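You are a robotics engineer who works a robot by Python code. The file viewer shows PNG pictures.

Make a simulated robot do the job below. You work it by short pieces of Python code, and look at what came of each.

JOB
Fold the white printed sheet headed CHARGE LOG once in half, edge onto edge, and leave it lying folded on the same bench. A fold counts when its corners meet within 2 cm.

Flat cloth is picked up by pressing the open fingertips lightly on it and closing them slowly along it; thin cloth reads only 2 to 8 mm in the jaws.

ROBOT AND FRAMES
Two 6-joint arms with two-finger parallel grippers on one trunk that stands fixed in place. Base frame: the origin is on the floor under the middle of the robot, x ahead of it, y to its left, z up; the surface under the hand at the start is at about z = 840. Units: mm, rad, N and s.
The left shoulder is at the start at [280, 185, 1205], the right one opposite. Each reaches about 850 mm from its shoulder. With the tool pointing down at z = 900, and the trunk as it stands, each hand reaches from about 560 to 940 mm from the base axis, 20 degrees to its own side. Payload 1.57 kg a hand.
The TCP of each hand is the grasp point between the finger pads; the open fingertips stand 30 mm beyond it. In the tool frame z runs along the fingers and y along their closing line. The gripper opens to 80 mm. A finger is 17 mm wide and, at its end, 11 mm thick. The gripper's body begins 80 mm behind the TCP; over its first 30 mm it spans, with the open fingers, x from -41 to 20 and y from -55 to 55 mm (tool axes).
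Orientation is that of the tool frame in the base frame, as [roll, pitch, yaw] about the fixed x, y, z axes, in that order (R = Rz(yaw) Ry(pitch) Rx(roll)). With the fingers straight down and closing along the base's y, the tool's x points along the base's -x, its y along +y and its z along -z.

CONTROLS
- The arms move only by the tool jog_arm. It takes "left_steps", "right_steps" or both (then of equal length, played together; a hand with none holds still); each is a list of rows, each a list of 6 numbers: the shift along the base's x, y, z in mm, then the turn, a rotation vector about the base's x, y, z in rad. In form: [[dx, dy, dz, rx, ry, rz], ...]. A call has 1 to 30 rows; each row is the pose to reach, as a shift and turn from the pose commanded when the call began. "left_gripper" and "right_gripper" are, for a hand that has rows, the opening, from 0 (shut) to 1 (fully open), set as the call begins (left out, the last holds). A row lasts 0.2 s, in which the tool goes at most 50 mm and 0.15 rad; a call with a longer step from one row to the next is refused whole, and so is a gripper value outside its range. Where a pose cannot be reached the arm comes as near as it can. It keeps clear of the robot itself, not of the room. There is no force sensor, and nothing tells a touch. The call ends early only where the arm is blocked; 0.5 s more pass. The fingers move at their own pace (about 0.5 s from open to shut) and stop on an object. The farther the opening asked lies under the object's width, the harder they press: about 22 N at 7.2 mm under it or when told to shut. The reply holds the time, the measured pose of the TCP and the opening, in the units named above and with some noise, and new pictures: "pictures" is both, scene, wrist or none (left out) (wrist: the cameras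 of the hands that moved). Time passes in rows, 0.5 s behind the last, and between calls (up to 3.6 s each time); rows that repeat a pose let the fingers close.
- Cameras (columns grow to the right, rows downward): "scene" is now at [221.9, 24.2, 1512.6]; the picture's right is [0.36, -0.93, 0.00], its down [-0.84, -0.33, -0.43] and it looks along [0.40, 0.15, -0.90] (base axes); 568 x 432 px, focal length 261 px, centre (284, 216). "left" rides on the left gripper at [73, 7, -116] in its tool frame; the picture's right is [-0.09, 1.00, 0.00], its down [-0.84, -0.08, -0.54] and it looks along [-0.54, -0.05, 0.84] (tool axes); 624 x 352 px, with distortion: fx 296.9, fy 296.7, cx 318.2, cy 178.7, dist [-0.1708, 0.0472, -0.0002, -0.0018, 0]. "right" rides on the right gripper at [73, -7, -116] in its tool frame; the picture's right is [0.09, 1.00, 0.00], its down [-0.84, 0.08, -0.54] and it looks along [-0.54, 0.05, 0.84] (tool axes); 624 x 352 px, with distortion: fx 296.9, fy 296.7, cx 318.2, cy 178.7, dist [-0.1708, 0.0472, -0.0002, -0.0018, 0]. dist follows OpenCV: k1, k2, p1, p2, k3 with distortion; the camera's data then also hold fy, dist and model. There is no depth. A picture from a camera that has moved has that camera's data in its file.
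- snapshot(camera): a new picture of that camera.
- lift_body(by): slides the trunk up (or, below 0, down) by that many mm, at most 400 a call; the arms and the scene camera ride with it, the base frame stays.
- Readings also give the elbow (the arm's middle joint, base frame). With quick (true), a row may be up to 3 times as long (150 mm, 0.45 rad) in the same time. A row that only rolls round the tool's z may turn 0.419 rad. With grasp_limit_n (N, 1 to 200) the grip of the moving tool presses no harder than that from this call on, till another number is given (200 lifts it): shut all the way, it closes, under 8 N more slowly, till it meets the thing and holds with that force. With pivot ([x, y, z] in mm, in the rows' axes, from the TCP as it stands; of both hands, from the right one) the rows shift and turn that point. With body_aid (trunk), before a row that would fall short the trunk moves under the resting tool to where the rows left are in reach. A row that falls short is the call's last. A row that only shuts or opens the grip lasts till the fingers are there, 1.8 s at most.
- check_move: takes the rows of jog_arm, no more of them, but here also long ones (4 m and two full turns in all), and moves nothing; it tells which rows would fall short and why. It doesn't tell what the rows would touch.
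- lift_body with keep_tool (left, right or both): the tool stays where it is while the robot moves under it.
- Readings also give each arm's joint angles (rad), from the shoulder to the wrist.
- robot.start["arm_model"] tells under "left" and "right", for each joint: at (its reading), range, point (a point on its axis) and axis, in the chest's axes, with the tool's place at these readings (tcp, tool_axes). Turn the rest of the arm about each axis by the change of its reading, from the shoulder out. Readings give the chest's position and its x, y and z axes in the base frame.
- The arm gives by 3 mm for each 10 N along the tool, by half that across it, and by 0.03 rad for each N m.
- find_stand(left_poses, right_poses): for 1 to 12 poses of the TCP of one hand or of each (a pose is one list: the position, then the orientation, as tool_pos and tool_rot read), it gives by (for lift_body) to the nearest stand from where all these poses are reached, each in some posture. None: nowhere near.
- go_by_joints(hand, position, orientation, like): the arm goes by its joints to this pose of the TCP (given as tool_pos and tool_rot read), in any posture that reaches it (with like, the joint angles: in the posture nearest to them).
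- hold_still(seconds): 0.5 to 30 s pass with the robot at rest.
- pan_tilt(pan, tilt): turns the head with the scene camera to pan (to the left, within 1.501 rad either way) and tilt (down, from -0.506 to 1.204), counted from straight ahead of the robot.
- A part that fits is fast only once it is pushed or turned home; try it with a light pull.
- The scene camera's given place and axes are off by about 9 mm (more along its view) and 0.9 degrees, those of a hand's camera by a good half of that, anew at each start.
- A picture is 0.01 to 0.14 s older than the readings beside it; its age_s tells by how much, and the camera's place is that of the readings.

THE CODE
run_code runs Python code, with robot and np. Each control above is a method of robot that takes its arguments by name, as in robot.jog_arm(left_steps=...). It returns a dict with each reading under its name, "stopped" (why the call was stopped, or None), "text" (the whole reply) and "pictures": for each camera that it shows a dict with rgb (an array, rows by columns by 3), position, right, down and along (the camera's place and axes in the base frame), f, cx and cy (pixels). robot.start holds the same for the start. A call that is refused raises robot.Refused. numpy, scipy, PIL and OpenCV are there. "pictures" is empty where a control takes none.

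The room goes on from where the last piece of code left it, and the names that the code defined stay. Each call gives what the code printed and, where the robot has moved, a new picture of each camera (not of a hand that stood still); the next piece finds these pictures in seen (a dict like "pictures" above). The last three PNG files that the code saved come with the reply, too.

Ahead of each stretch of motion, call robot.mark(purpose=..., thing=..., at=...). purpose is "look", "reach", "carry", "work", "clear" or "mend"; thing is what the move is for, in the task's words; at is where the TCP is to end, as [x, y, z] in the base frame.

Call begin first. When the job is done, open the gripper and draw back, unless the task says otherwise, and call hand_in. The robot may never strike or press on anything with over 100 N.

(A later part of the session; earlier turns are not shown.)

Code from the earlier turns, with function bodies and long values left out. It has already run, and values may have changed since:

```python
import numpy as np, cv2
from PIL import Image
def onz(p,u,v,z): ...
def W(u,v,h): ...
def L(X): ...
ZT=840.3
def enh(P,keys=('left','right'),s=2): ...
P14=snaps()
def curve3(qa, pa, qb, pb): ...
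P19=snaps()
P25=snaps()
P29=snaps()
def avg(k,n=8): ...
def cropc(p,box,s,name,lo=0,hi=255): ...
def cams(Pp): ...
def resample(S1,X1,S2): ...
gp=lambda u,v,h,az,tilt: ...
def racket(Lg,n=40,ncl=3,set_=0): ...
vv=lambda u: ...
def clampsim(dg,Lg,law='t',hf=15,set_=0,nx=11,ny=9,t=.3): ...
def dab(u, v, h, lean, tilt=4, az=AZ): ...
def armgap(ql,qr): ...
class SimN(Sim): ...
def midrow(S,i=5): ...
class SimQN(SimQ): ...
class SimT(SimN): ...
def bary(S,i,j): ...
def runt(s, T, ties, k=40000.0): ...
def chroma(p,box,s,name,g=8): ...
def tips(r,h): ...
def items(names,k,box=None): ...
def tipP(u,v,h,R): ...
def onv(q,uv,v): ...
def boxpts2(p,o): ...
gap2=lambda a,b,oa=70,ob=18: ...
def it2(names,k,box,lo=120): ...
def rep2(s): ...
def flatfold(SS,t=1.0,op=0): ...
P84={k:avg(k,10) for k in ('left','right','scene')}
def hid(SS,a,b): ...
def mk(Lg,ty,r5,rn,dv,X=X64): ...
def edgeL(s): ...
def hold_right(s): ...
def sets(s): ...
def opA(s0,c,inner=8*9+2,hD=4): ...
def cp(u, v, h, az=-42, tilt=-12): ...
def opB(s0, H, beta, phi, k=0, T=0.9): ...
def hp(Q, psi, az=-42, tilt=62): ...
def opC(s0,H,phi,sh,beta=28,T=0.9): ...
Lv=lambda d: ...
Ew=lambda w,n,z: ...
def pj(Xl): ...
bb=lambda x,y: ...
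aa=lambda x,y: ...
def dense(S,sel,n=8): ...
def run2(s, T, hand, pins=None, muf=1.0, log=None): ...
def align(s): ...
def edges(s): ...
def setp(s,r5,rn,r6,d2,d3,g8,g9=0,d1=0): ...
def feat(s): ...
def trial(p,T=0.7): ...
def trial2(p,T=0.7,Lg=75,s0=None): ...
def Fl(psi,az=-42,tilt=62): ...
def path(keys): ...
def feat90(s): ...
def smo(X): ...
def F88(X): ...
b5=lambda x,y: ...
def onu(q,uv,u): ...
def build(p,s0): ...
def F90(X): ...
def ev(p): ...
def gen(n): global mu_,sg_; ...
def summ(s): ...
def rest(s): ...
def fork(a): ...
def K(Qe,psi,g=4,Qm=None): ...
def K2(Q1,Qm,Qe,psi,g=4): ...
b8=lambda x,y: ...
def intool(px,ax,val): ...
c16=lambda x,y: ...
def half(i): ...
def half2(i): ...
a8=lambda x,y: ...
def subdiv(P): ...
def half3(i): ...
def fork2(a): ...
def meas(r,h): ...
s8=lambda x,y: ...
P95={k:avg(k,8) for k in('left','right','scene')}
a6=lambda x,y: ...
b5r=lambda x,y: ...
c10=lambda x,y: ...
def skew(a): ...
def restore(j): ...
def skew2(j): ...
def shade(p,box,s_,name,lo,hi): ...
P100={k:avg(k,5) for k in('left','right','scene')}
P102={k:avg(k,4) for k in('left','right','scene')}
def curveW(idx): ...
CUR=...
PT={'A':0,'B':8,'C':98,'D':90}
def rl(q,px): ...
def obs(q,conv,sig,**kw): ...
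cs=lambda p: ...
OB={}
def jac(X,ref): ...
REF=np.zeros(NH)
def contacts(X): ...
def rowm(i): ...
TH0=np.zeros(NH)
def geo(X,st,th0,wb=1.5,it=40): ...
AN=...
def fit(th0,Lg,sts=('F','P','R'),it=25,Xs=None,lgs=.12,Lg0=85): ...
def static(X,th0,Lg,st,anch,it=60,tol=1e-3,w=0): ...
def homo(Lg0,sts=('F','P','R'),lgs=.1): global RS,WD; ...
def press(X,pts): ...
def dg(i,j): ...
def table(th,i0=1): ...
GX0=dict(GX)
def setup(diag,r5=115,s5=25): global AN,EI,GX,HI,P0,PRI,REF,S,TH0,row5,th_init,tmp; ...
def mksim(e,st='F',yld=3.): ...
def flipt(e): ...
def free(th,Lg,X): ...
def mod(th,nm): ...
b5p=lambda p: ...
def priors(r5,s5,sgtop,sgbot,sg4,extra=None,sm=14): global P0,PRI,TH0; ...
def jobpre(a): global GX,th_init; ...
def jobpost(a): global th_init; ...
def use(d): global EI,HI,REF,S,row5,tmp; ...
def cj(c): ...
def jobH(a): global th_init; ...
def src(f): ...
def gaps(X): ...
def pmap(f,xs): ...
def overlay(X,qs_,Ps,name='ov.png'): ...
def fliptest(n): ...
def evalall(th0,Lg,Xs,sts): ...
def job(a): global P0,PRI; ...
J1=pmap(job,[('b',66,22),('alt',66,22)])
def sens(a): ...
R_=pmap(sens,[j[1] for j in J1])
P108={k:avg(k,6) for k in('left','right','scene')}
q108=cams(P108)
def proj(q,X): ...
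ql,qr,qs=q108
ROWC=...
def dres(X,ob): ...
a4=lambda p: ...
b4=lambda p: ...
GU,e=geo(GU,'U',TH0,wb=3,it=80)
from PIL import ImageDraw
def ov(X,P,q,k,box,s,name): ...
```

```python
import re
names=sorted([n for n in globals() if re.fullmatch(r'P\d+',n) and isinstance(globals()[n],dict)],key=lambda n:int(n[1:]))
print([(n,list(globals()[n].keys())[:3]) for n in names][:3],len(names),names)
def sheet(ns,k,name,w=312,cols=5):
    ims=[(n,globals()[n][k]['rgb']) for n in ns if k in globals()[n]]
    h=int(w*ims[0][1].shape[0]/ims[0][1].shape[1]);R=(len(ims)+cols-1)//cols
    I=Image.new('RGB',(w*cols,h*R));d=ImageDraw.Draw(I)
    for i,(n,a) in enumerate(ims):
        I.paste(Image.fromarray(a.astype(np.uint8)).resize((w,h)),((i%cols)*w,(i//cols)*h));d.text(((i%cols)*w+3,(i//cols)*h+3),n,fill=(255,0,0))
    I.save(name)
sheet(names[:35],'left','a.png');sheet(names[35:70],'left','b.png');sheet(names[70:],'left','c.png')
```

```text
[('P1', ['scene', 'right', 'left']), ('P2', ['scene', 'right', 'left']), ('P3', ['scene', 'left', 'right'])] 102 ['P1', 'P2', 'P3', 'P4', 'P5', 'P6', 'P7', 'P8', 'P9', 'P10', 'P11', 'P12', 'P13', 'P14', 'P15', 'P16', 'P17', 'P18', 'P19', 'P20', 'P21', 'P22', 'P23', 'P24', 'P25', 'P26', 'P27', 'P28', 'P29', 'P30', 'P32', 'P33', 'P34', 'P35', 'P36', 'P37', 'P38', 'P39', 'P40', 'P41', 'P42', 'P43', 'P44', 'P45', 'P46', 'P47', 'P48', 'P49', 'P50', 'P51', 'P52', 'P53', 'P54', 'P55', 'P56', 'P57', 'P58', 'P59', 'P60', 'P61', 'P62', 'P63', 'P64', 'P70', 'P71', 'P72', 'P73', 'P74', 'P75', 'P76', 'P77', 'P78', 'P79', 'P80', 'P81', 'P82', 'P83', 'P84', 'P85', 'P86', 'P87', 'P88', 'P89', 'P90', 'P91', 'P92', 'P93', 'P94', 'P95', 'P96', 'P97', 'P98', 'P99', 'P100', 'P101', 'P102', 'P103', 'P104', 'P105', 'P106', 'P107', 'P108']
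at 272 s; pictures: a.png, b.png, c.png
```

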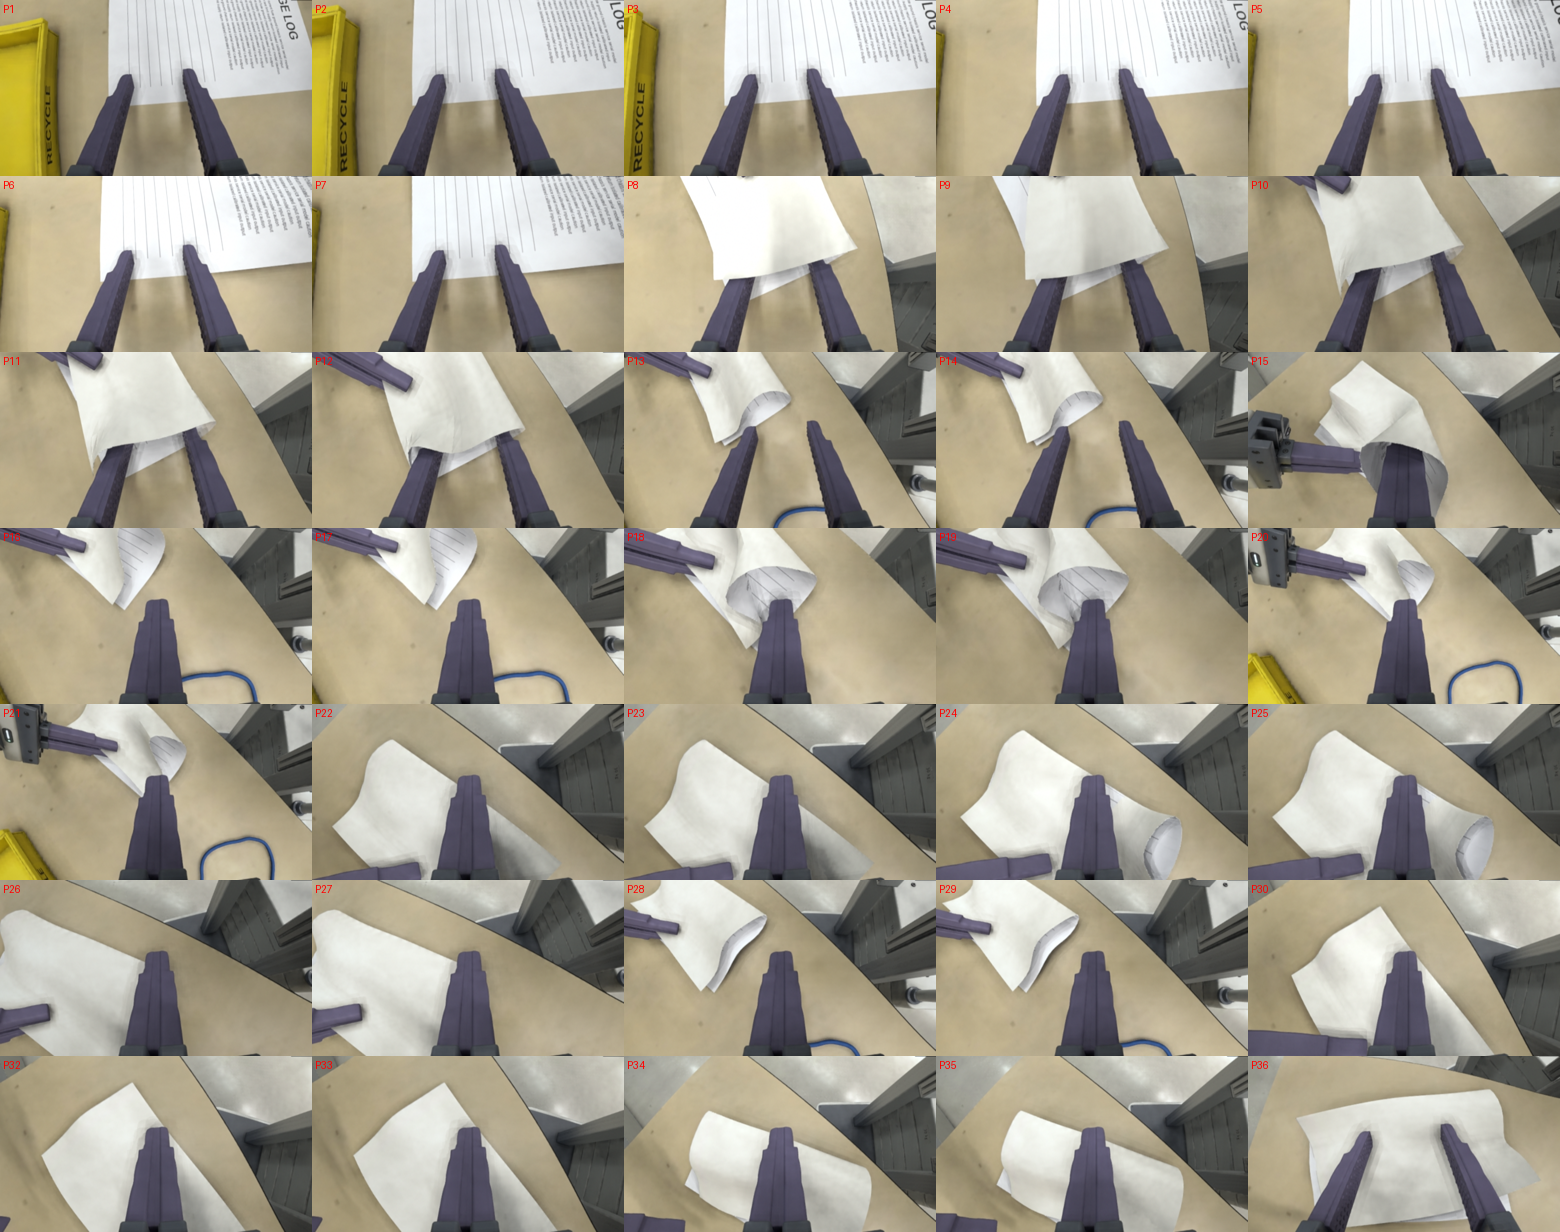

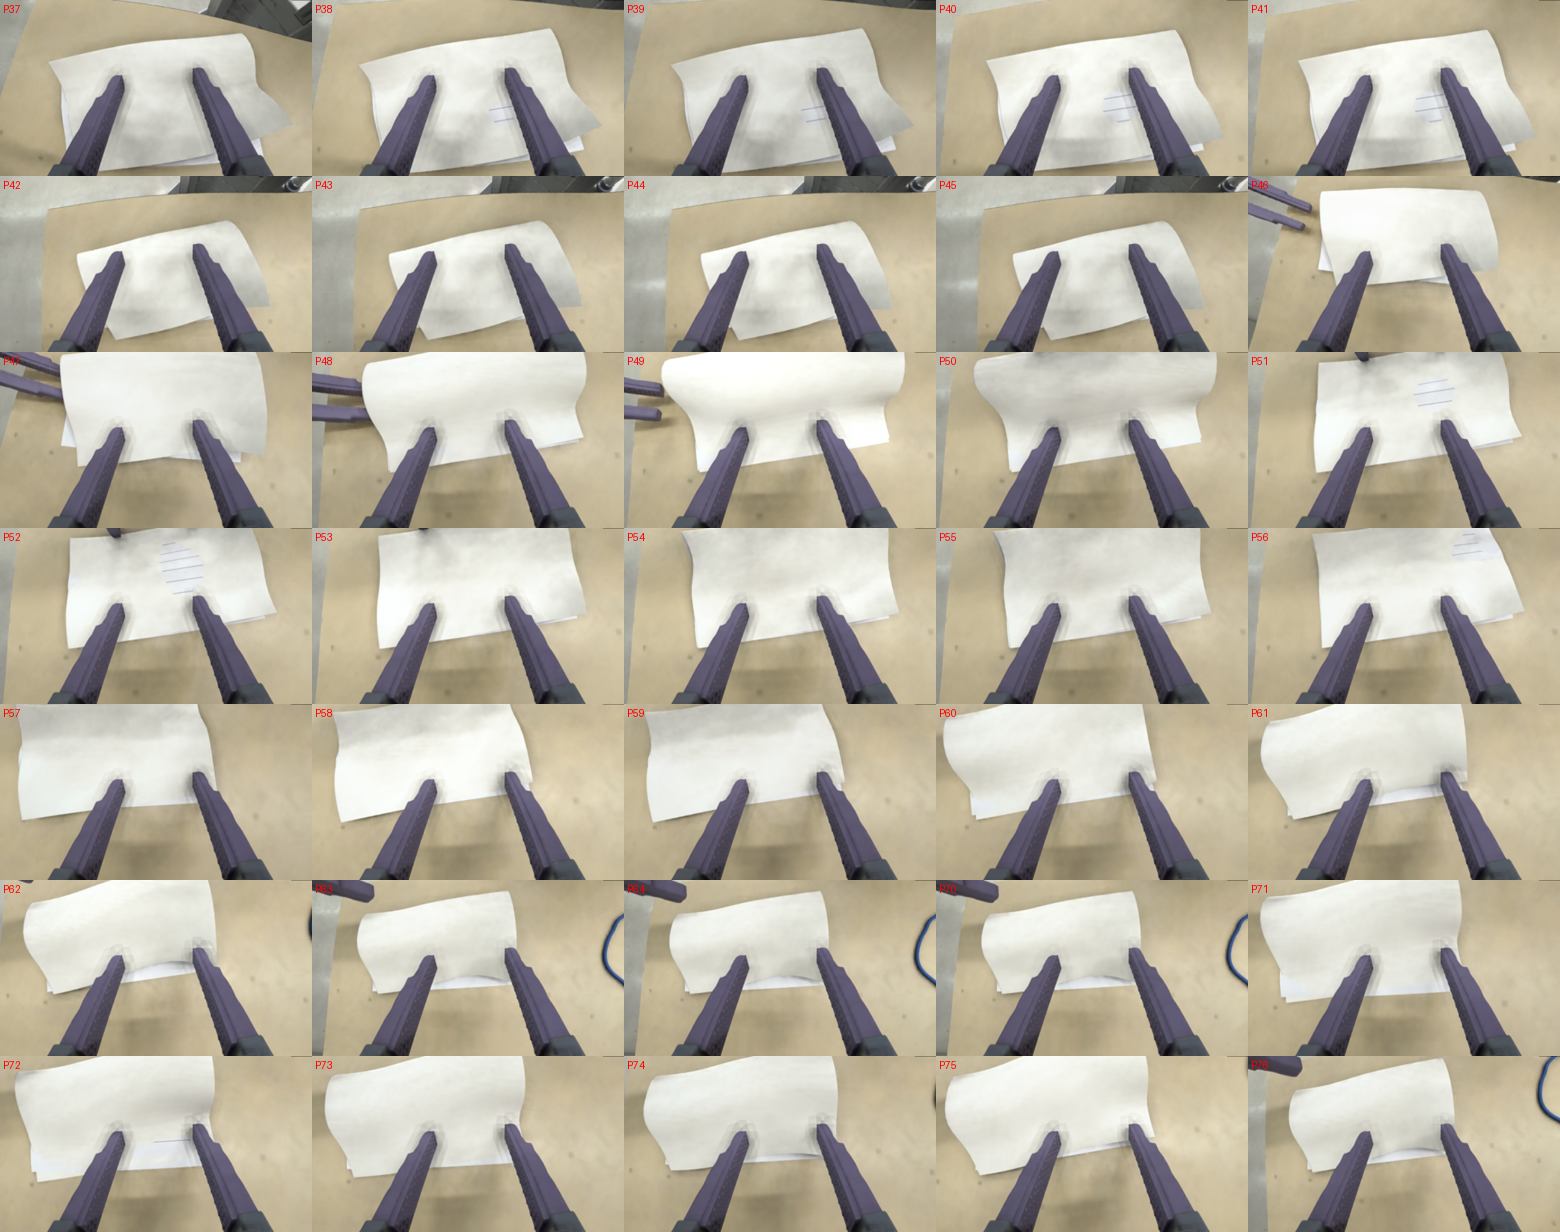

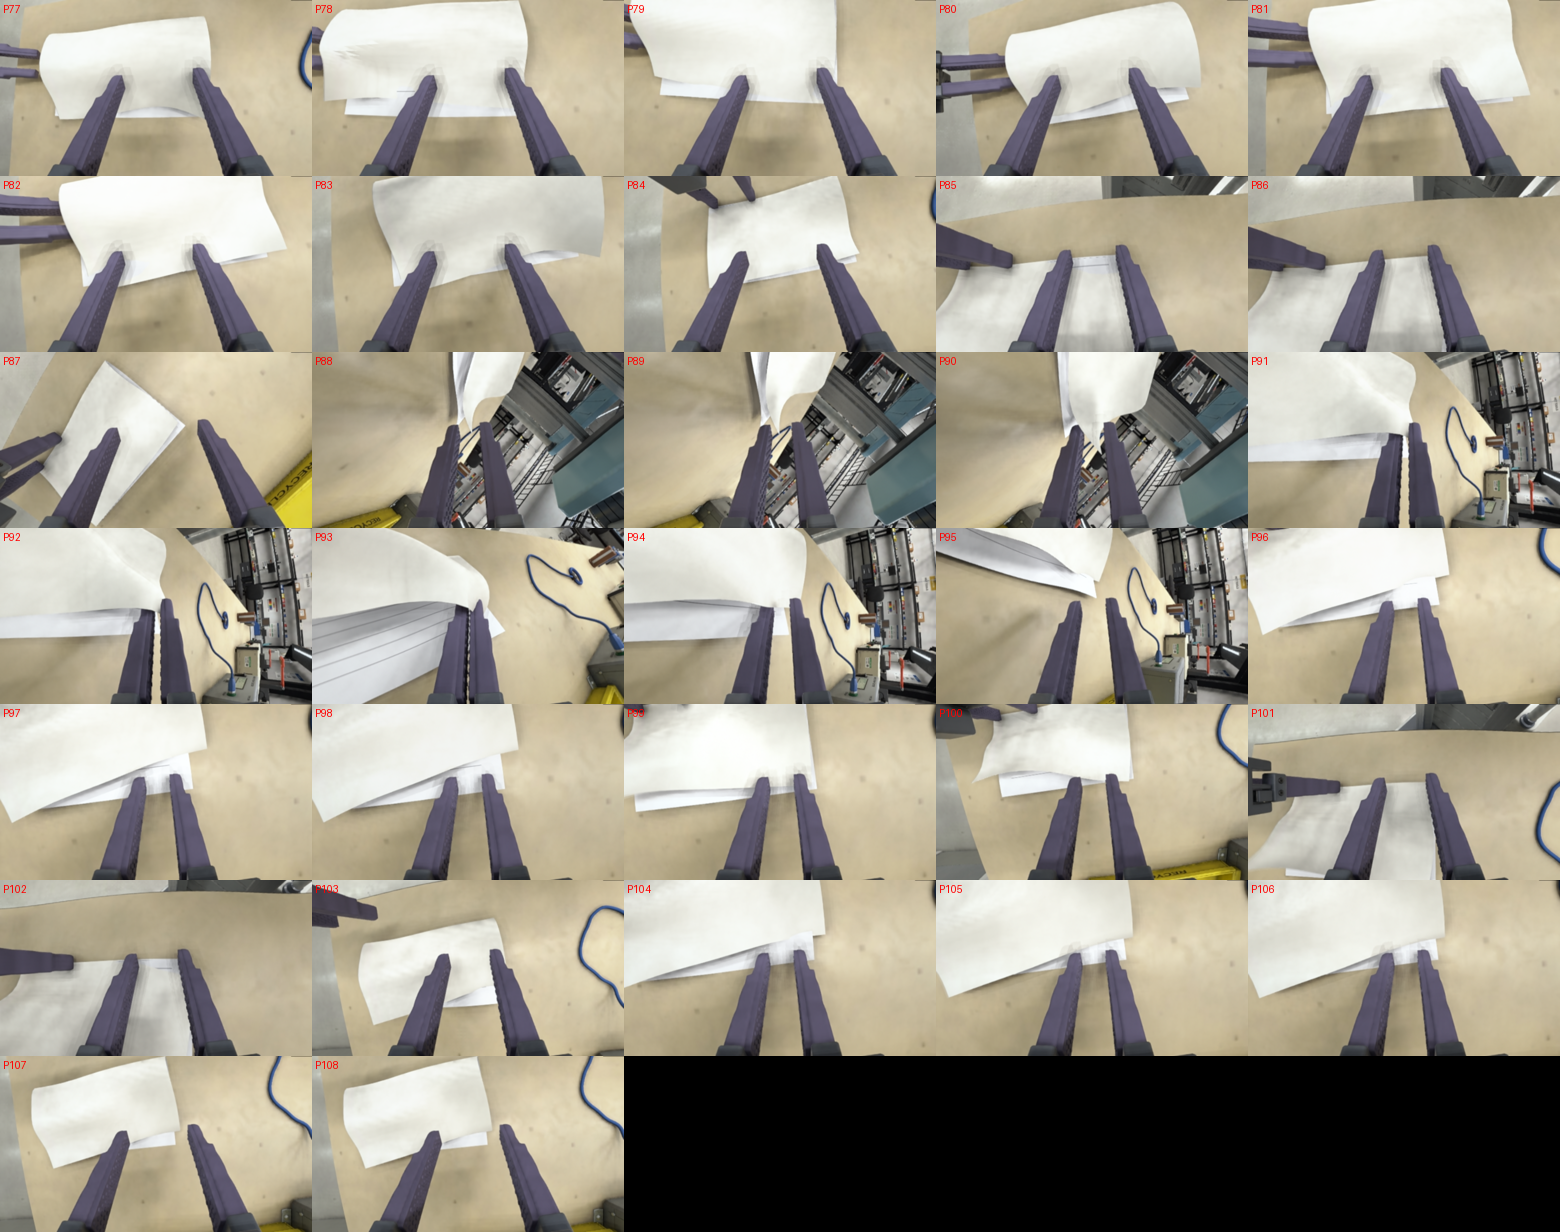

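```python
def mont(items,name,s=3):
    ims=[]
    for P,k,box in items:
        im=Image.fromarray(P[k]['rgb'].astype(np.uint8)).crop(box);ims.append(im.resize((im.width*s,im.height*s),Image.LANCZOS))
    I=Image.new('RGB',(sum(i.width for i in ims),max(i.height for i in ims)));x=0
    for i in ims: I.paste(i,(x,0));x+=i.width
    I.save(name)
mont([(P14,'left',(130,0,350,200)),(P19,'left',(180,20,400,220))],'a.png',4)
mont([(P29,'left',(100,0,320,230)),(P25,'left',(340,120,520,350))],'b.png',4)
mont([(P95,'left',(0,0,400,200))],'c.png',4)
```

```text
at 272 s; pictures: a.png, b.png, c.png
```

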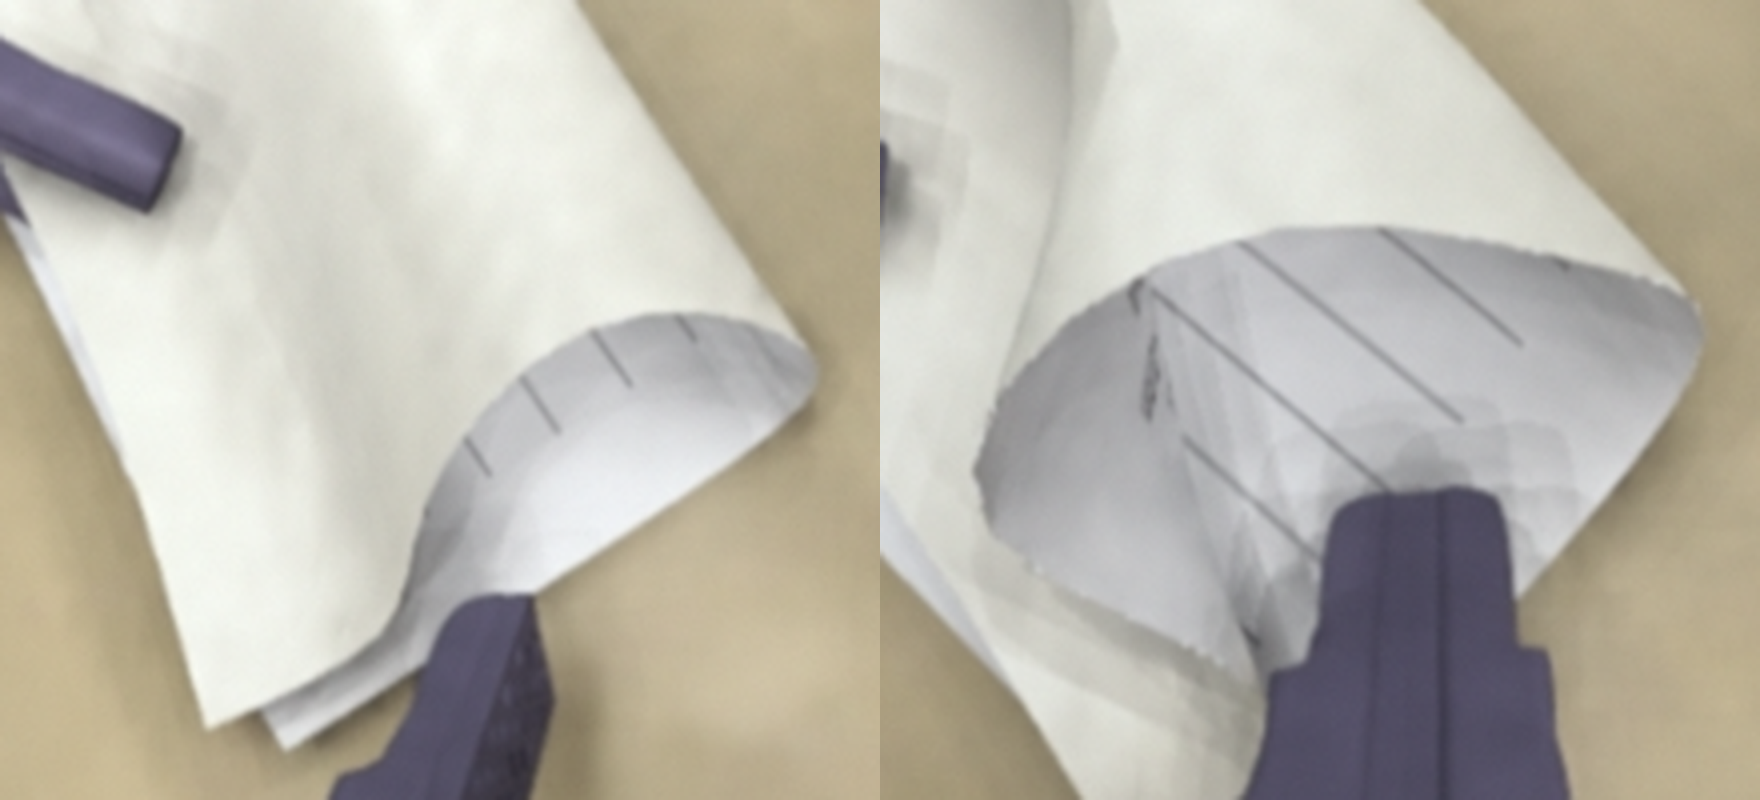

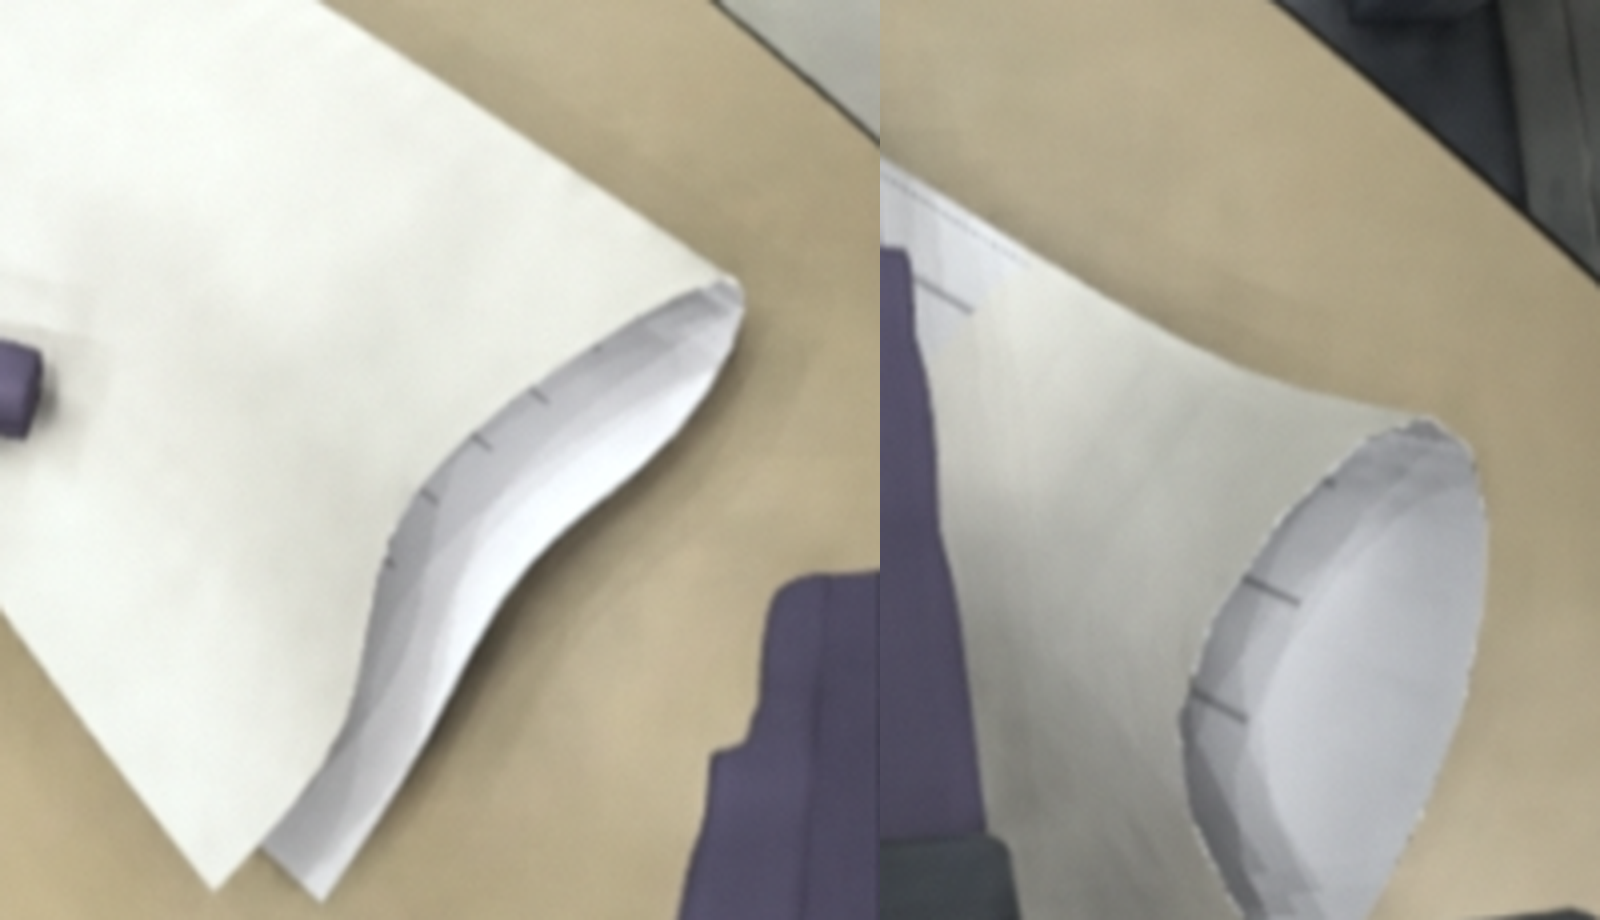

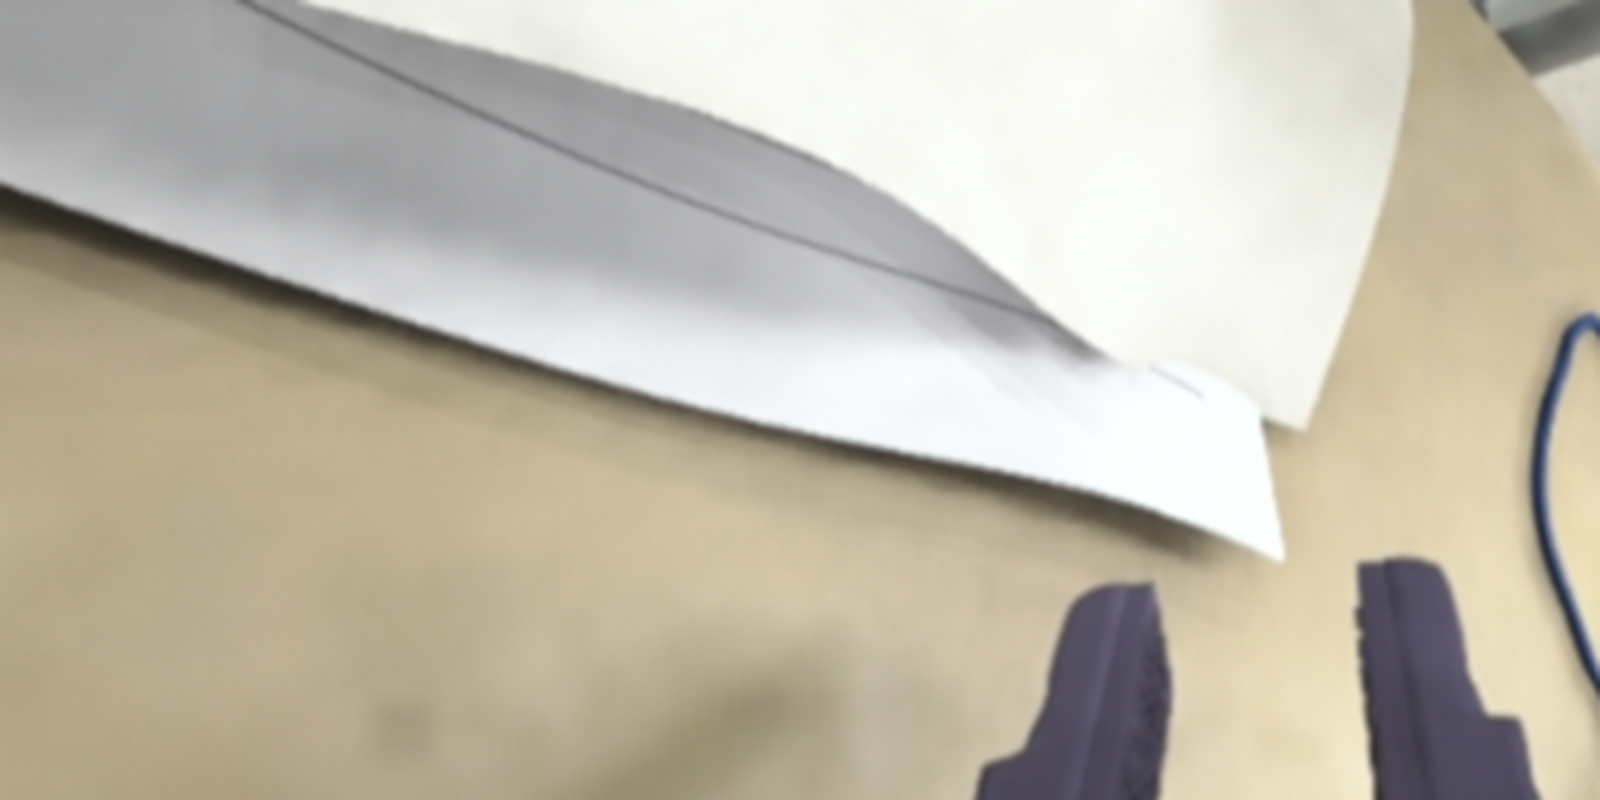

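```python
mont([(P84,'left',(120,0,520,260))],'a.png',4)
mont([(P100,'left',(40,0,440,220))],'b.png',4)
mont([(P102,'left',(0,60,420,352))],'c.png',3)
```

```text
at 272 s; pictures: a.png, b.png, c.png
```

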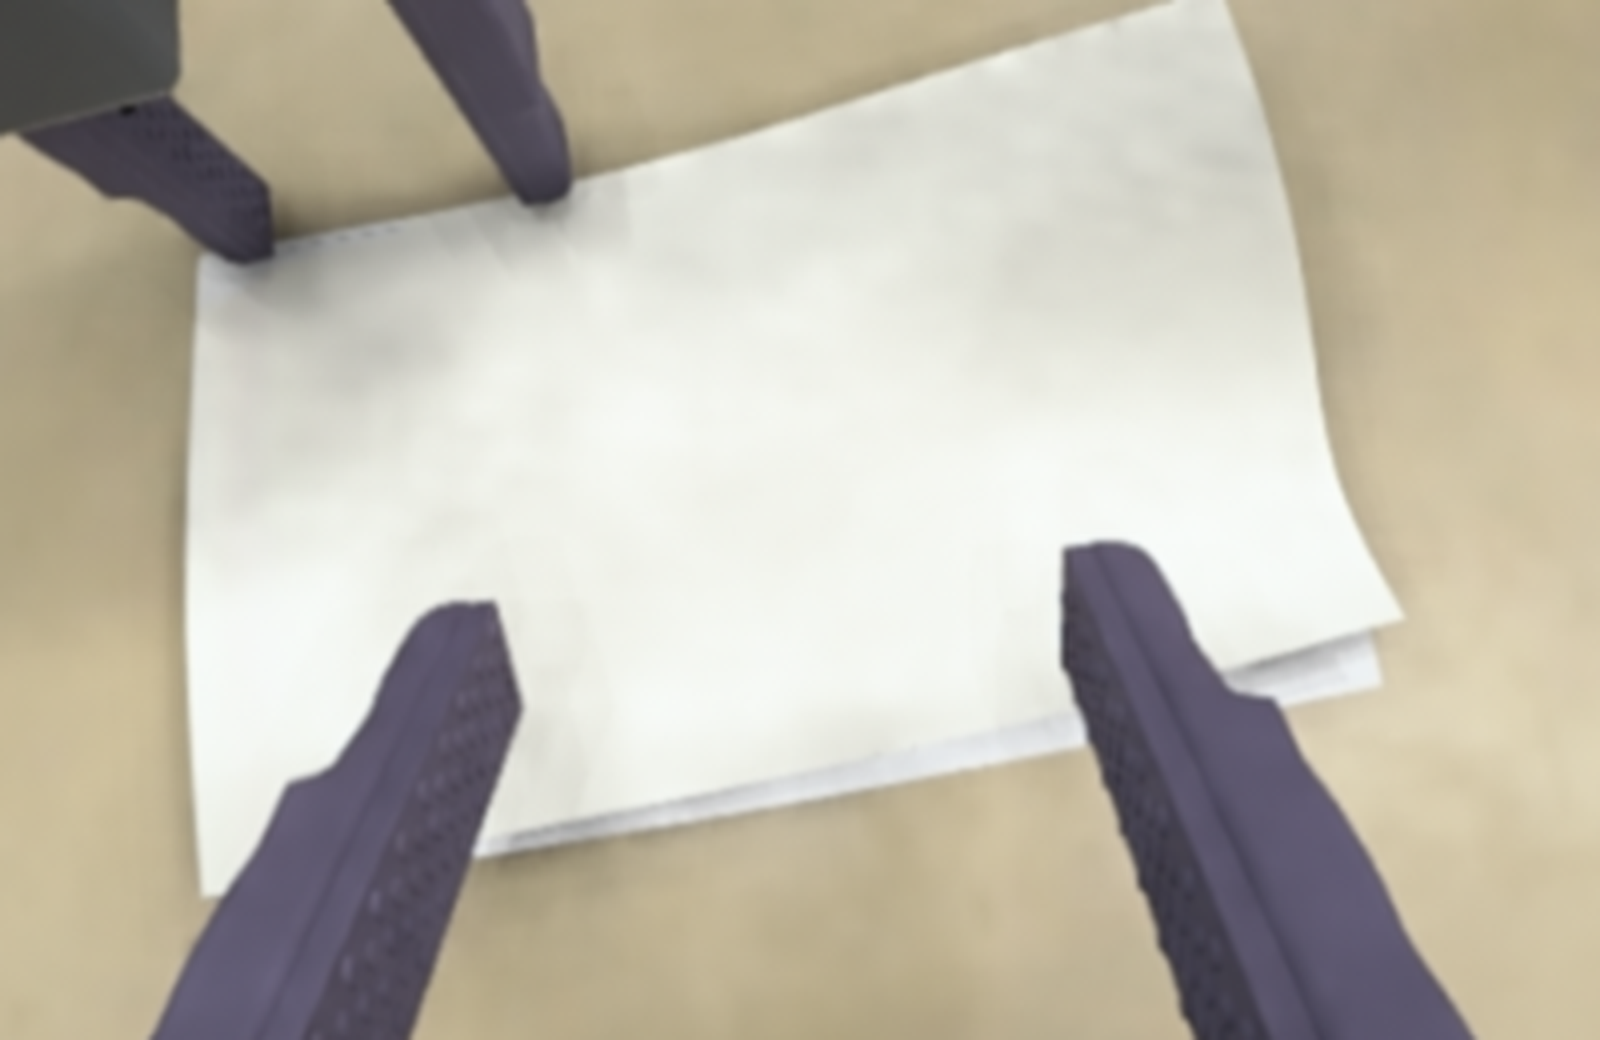

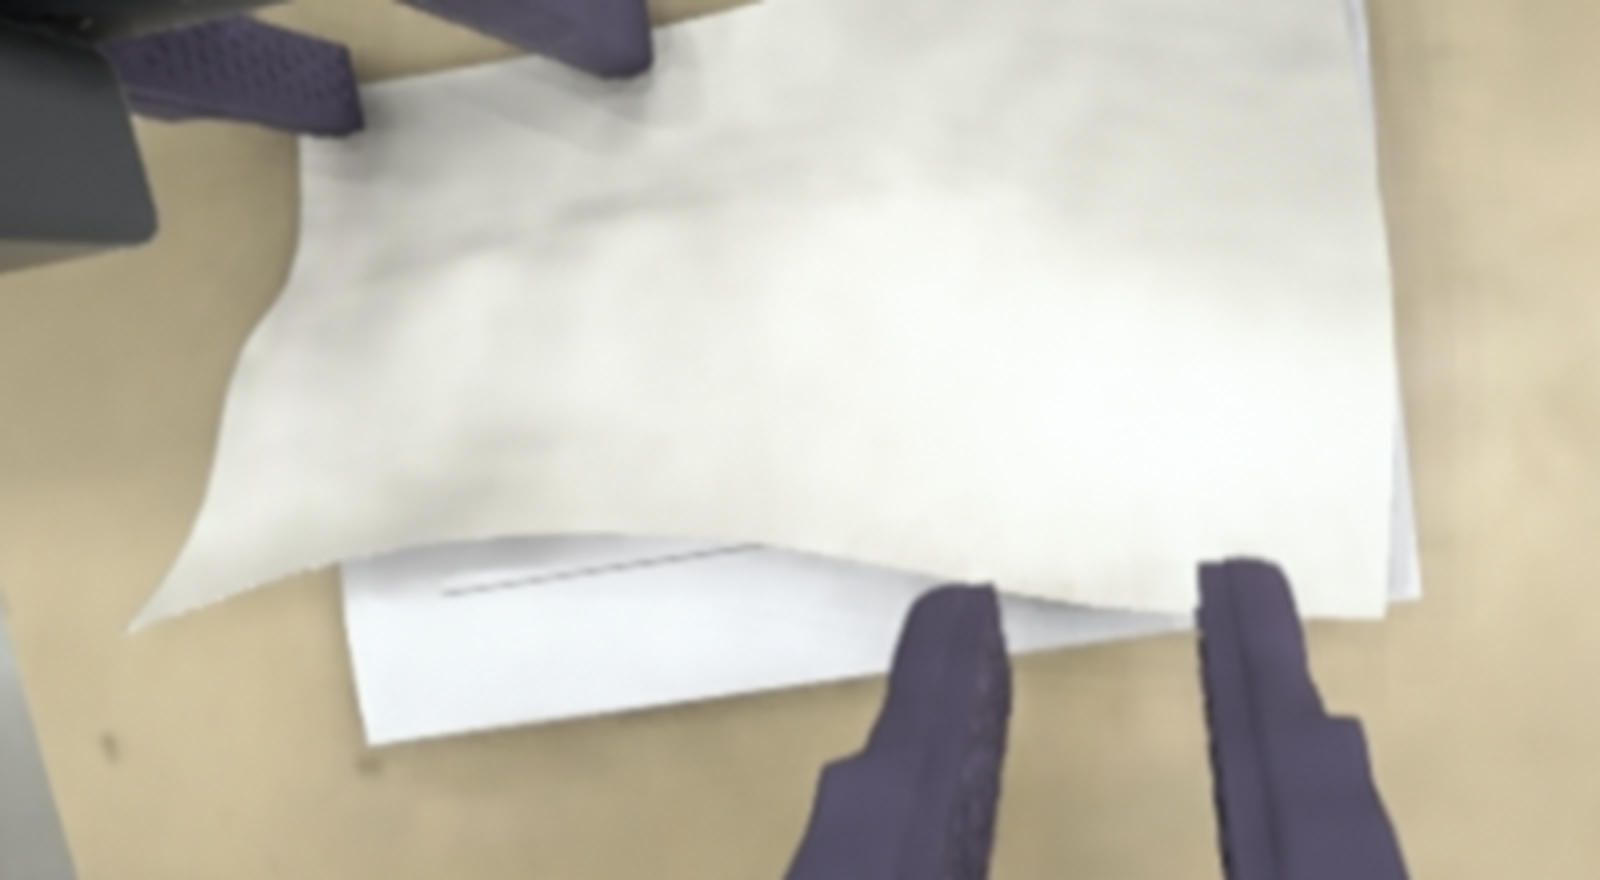

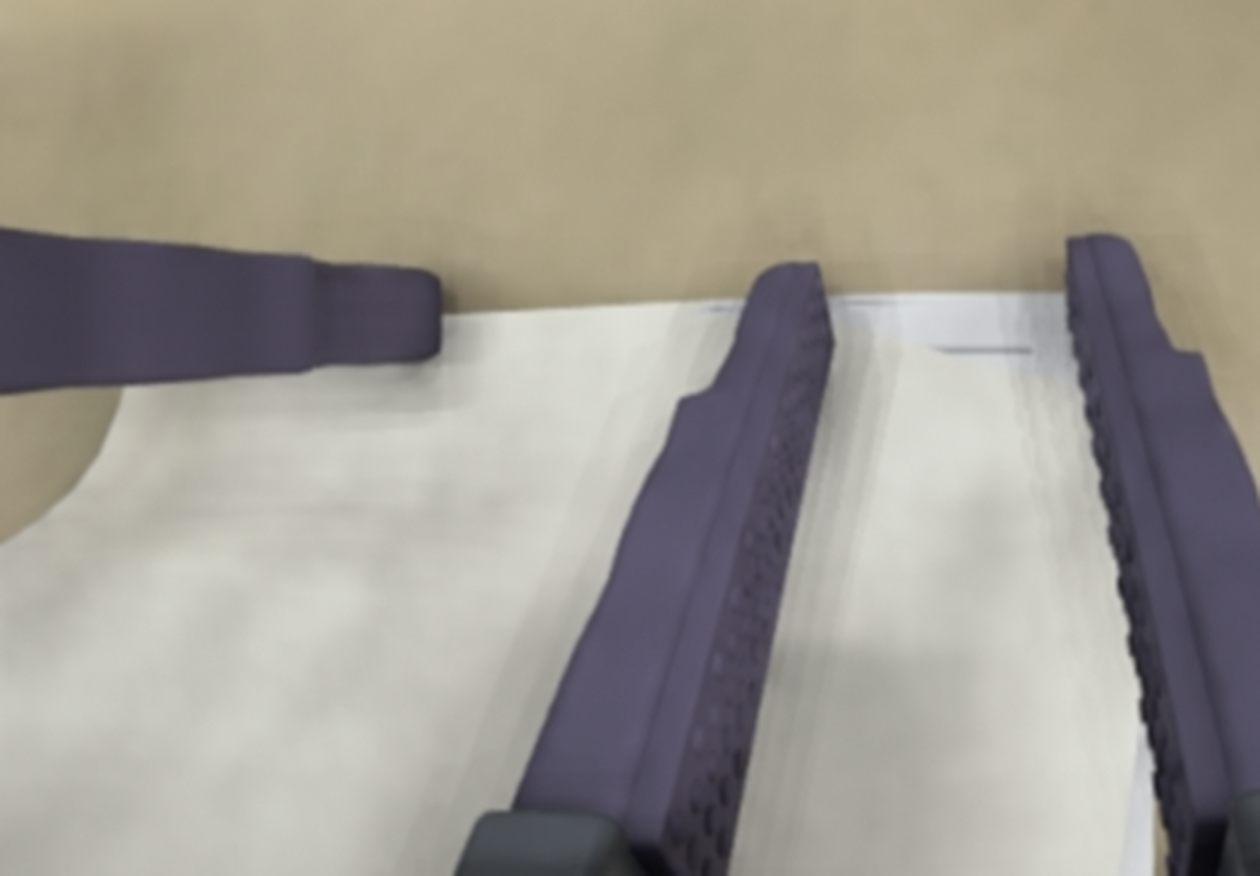

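```python
q84=cams(P84);q100=cams(P100)
cv=lambda o,s:(lambda p:(o[0]+(p[0]+.5)/s-.5,o[1]+(p[1]+.5)/s-.5))
c=cv((120,0),4)
for p in[(200,255),(205,897),(1382,685),(480,857),(400,222)]: print(p,np.round(L(onz(q84[0],*c(p),ZT+1)),1))
c=cv((40,0),4)
for p in[(370,745),(342,565),(1420,597),(365,85),(560,45),(300,140)]: print(p,np.round(L(onz(q100[0],*c(p),ZT+1)),1))
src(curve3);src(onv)
enh(P100,('right',));cropc(P100['scene'],(240,150,360,255),9,'scene.png')
```

```text
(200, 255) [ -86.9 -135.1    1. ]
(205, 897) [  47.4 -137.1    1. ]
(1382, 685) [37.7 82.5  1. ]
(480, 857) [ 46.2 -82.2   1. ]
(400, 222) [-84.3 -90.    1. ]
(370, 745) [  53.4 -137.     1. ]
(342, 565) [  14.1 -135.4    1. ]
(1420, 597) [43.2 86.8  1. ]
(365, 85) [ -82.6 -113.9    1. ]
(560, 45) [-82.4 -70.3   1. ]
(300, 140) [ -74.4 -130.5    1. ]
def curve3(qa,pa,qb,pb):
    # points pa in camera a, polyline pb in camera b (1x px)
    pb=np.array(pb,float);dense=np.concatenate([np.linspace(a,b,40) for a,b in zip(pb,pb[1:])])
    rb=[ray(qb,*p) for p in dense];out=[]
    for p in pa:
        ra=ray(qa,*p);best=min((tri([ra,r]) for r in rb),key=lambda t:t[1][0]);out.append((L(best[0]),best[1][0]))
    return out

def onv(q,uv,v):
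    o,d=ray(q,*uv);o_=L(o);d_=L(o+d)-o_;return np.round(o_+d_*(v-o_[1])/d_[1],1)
at 272 s; pictures: right.png, scene.png
```

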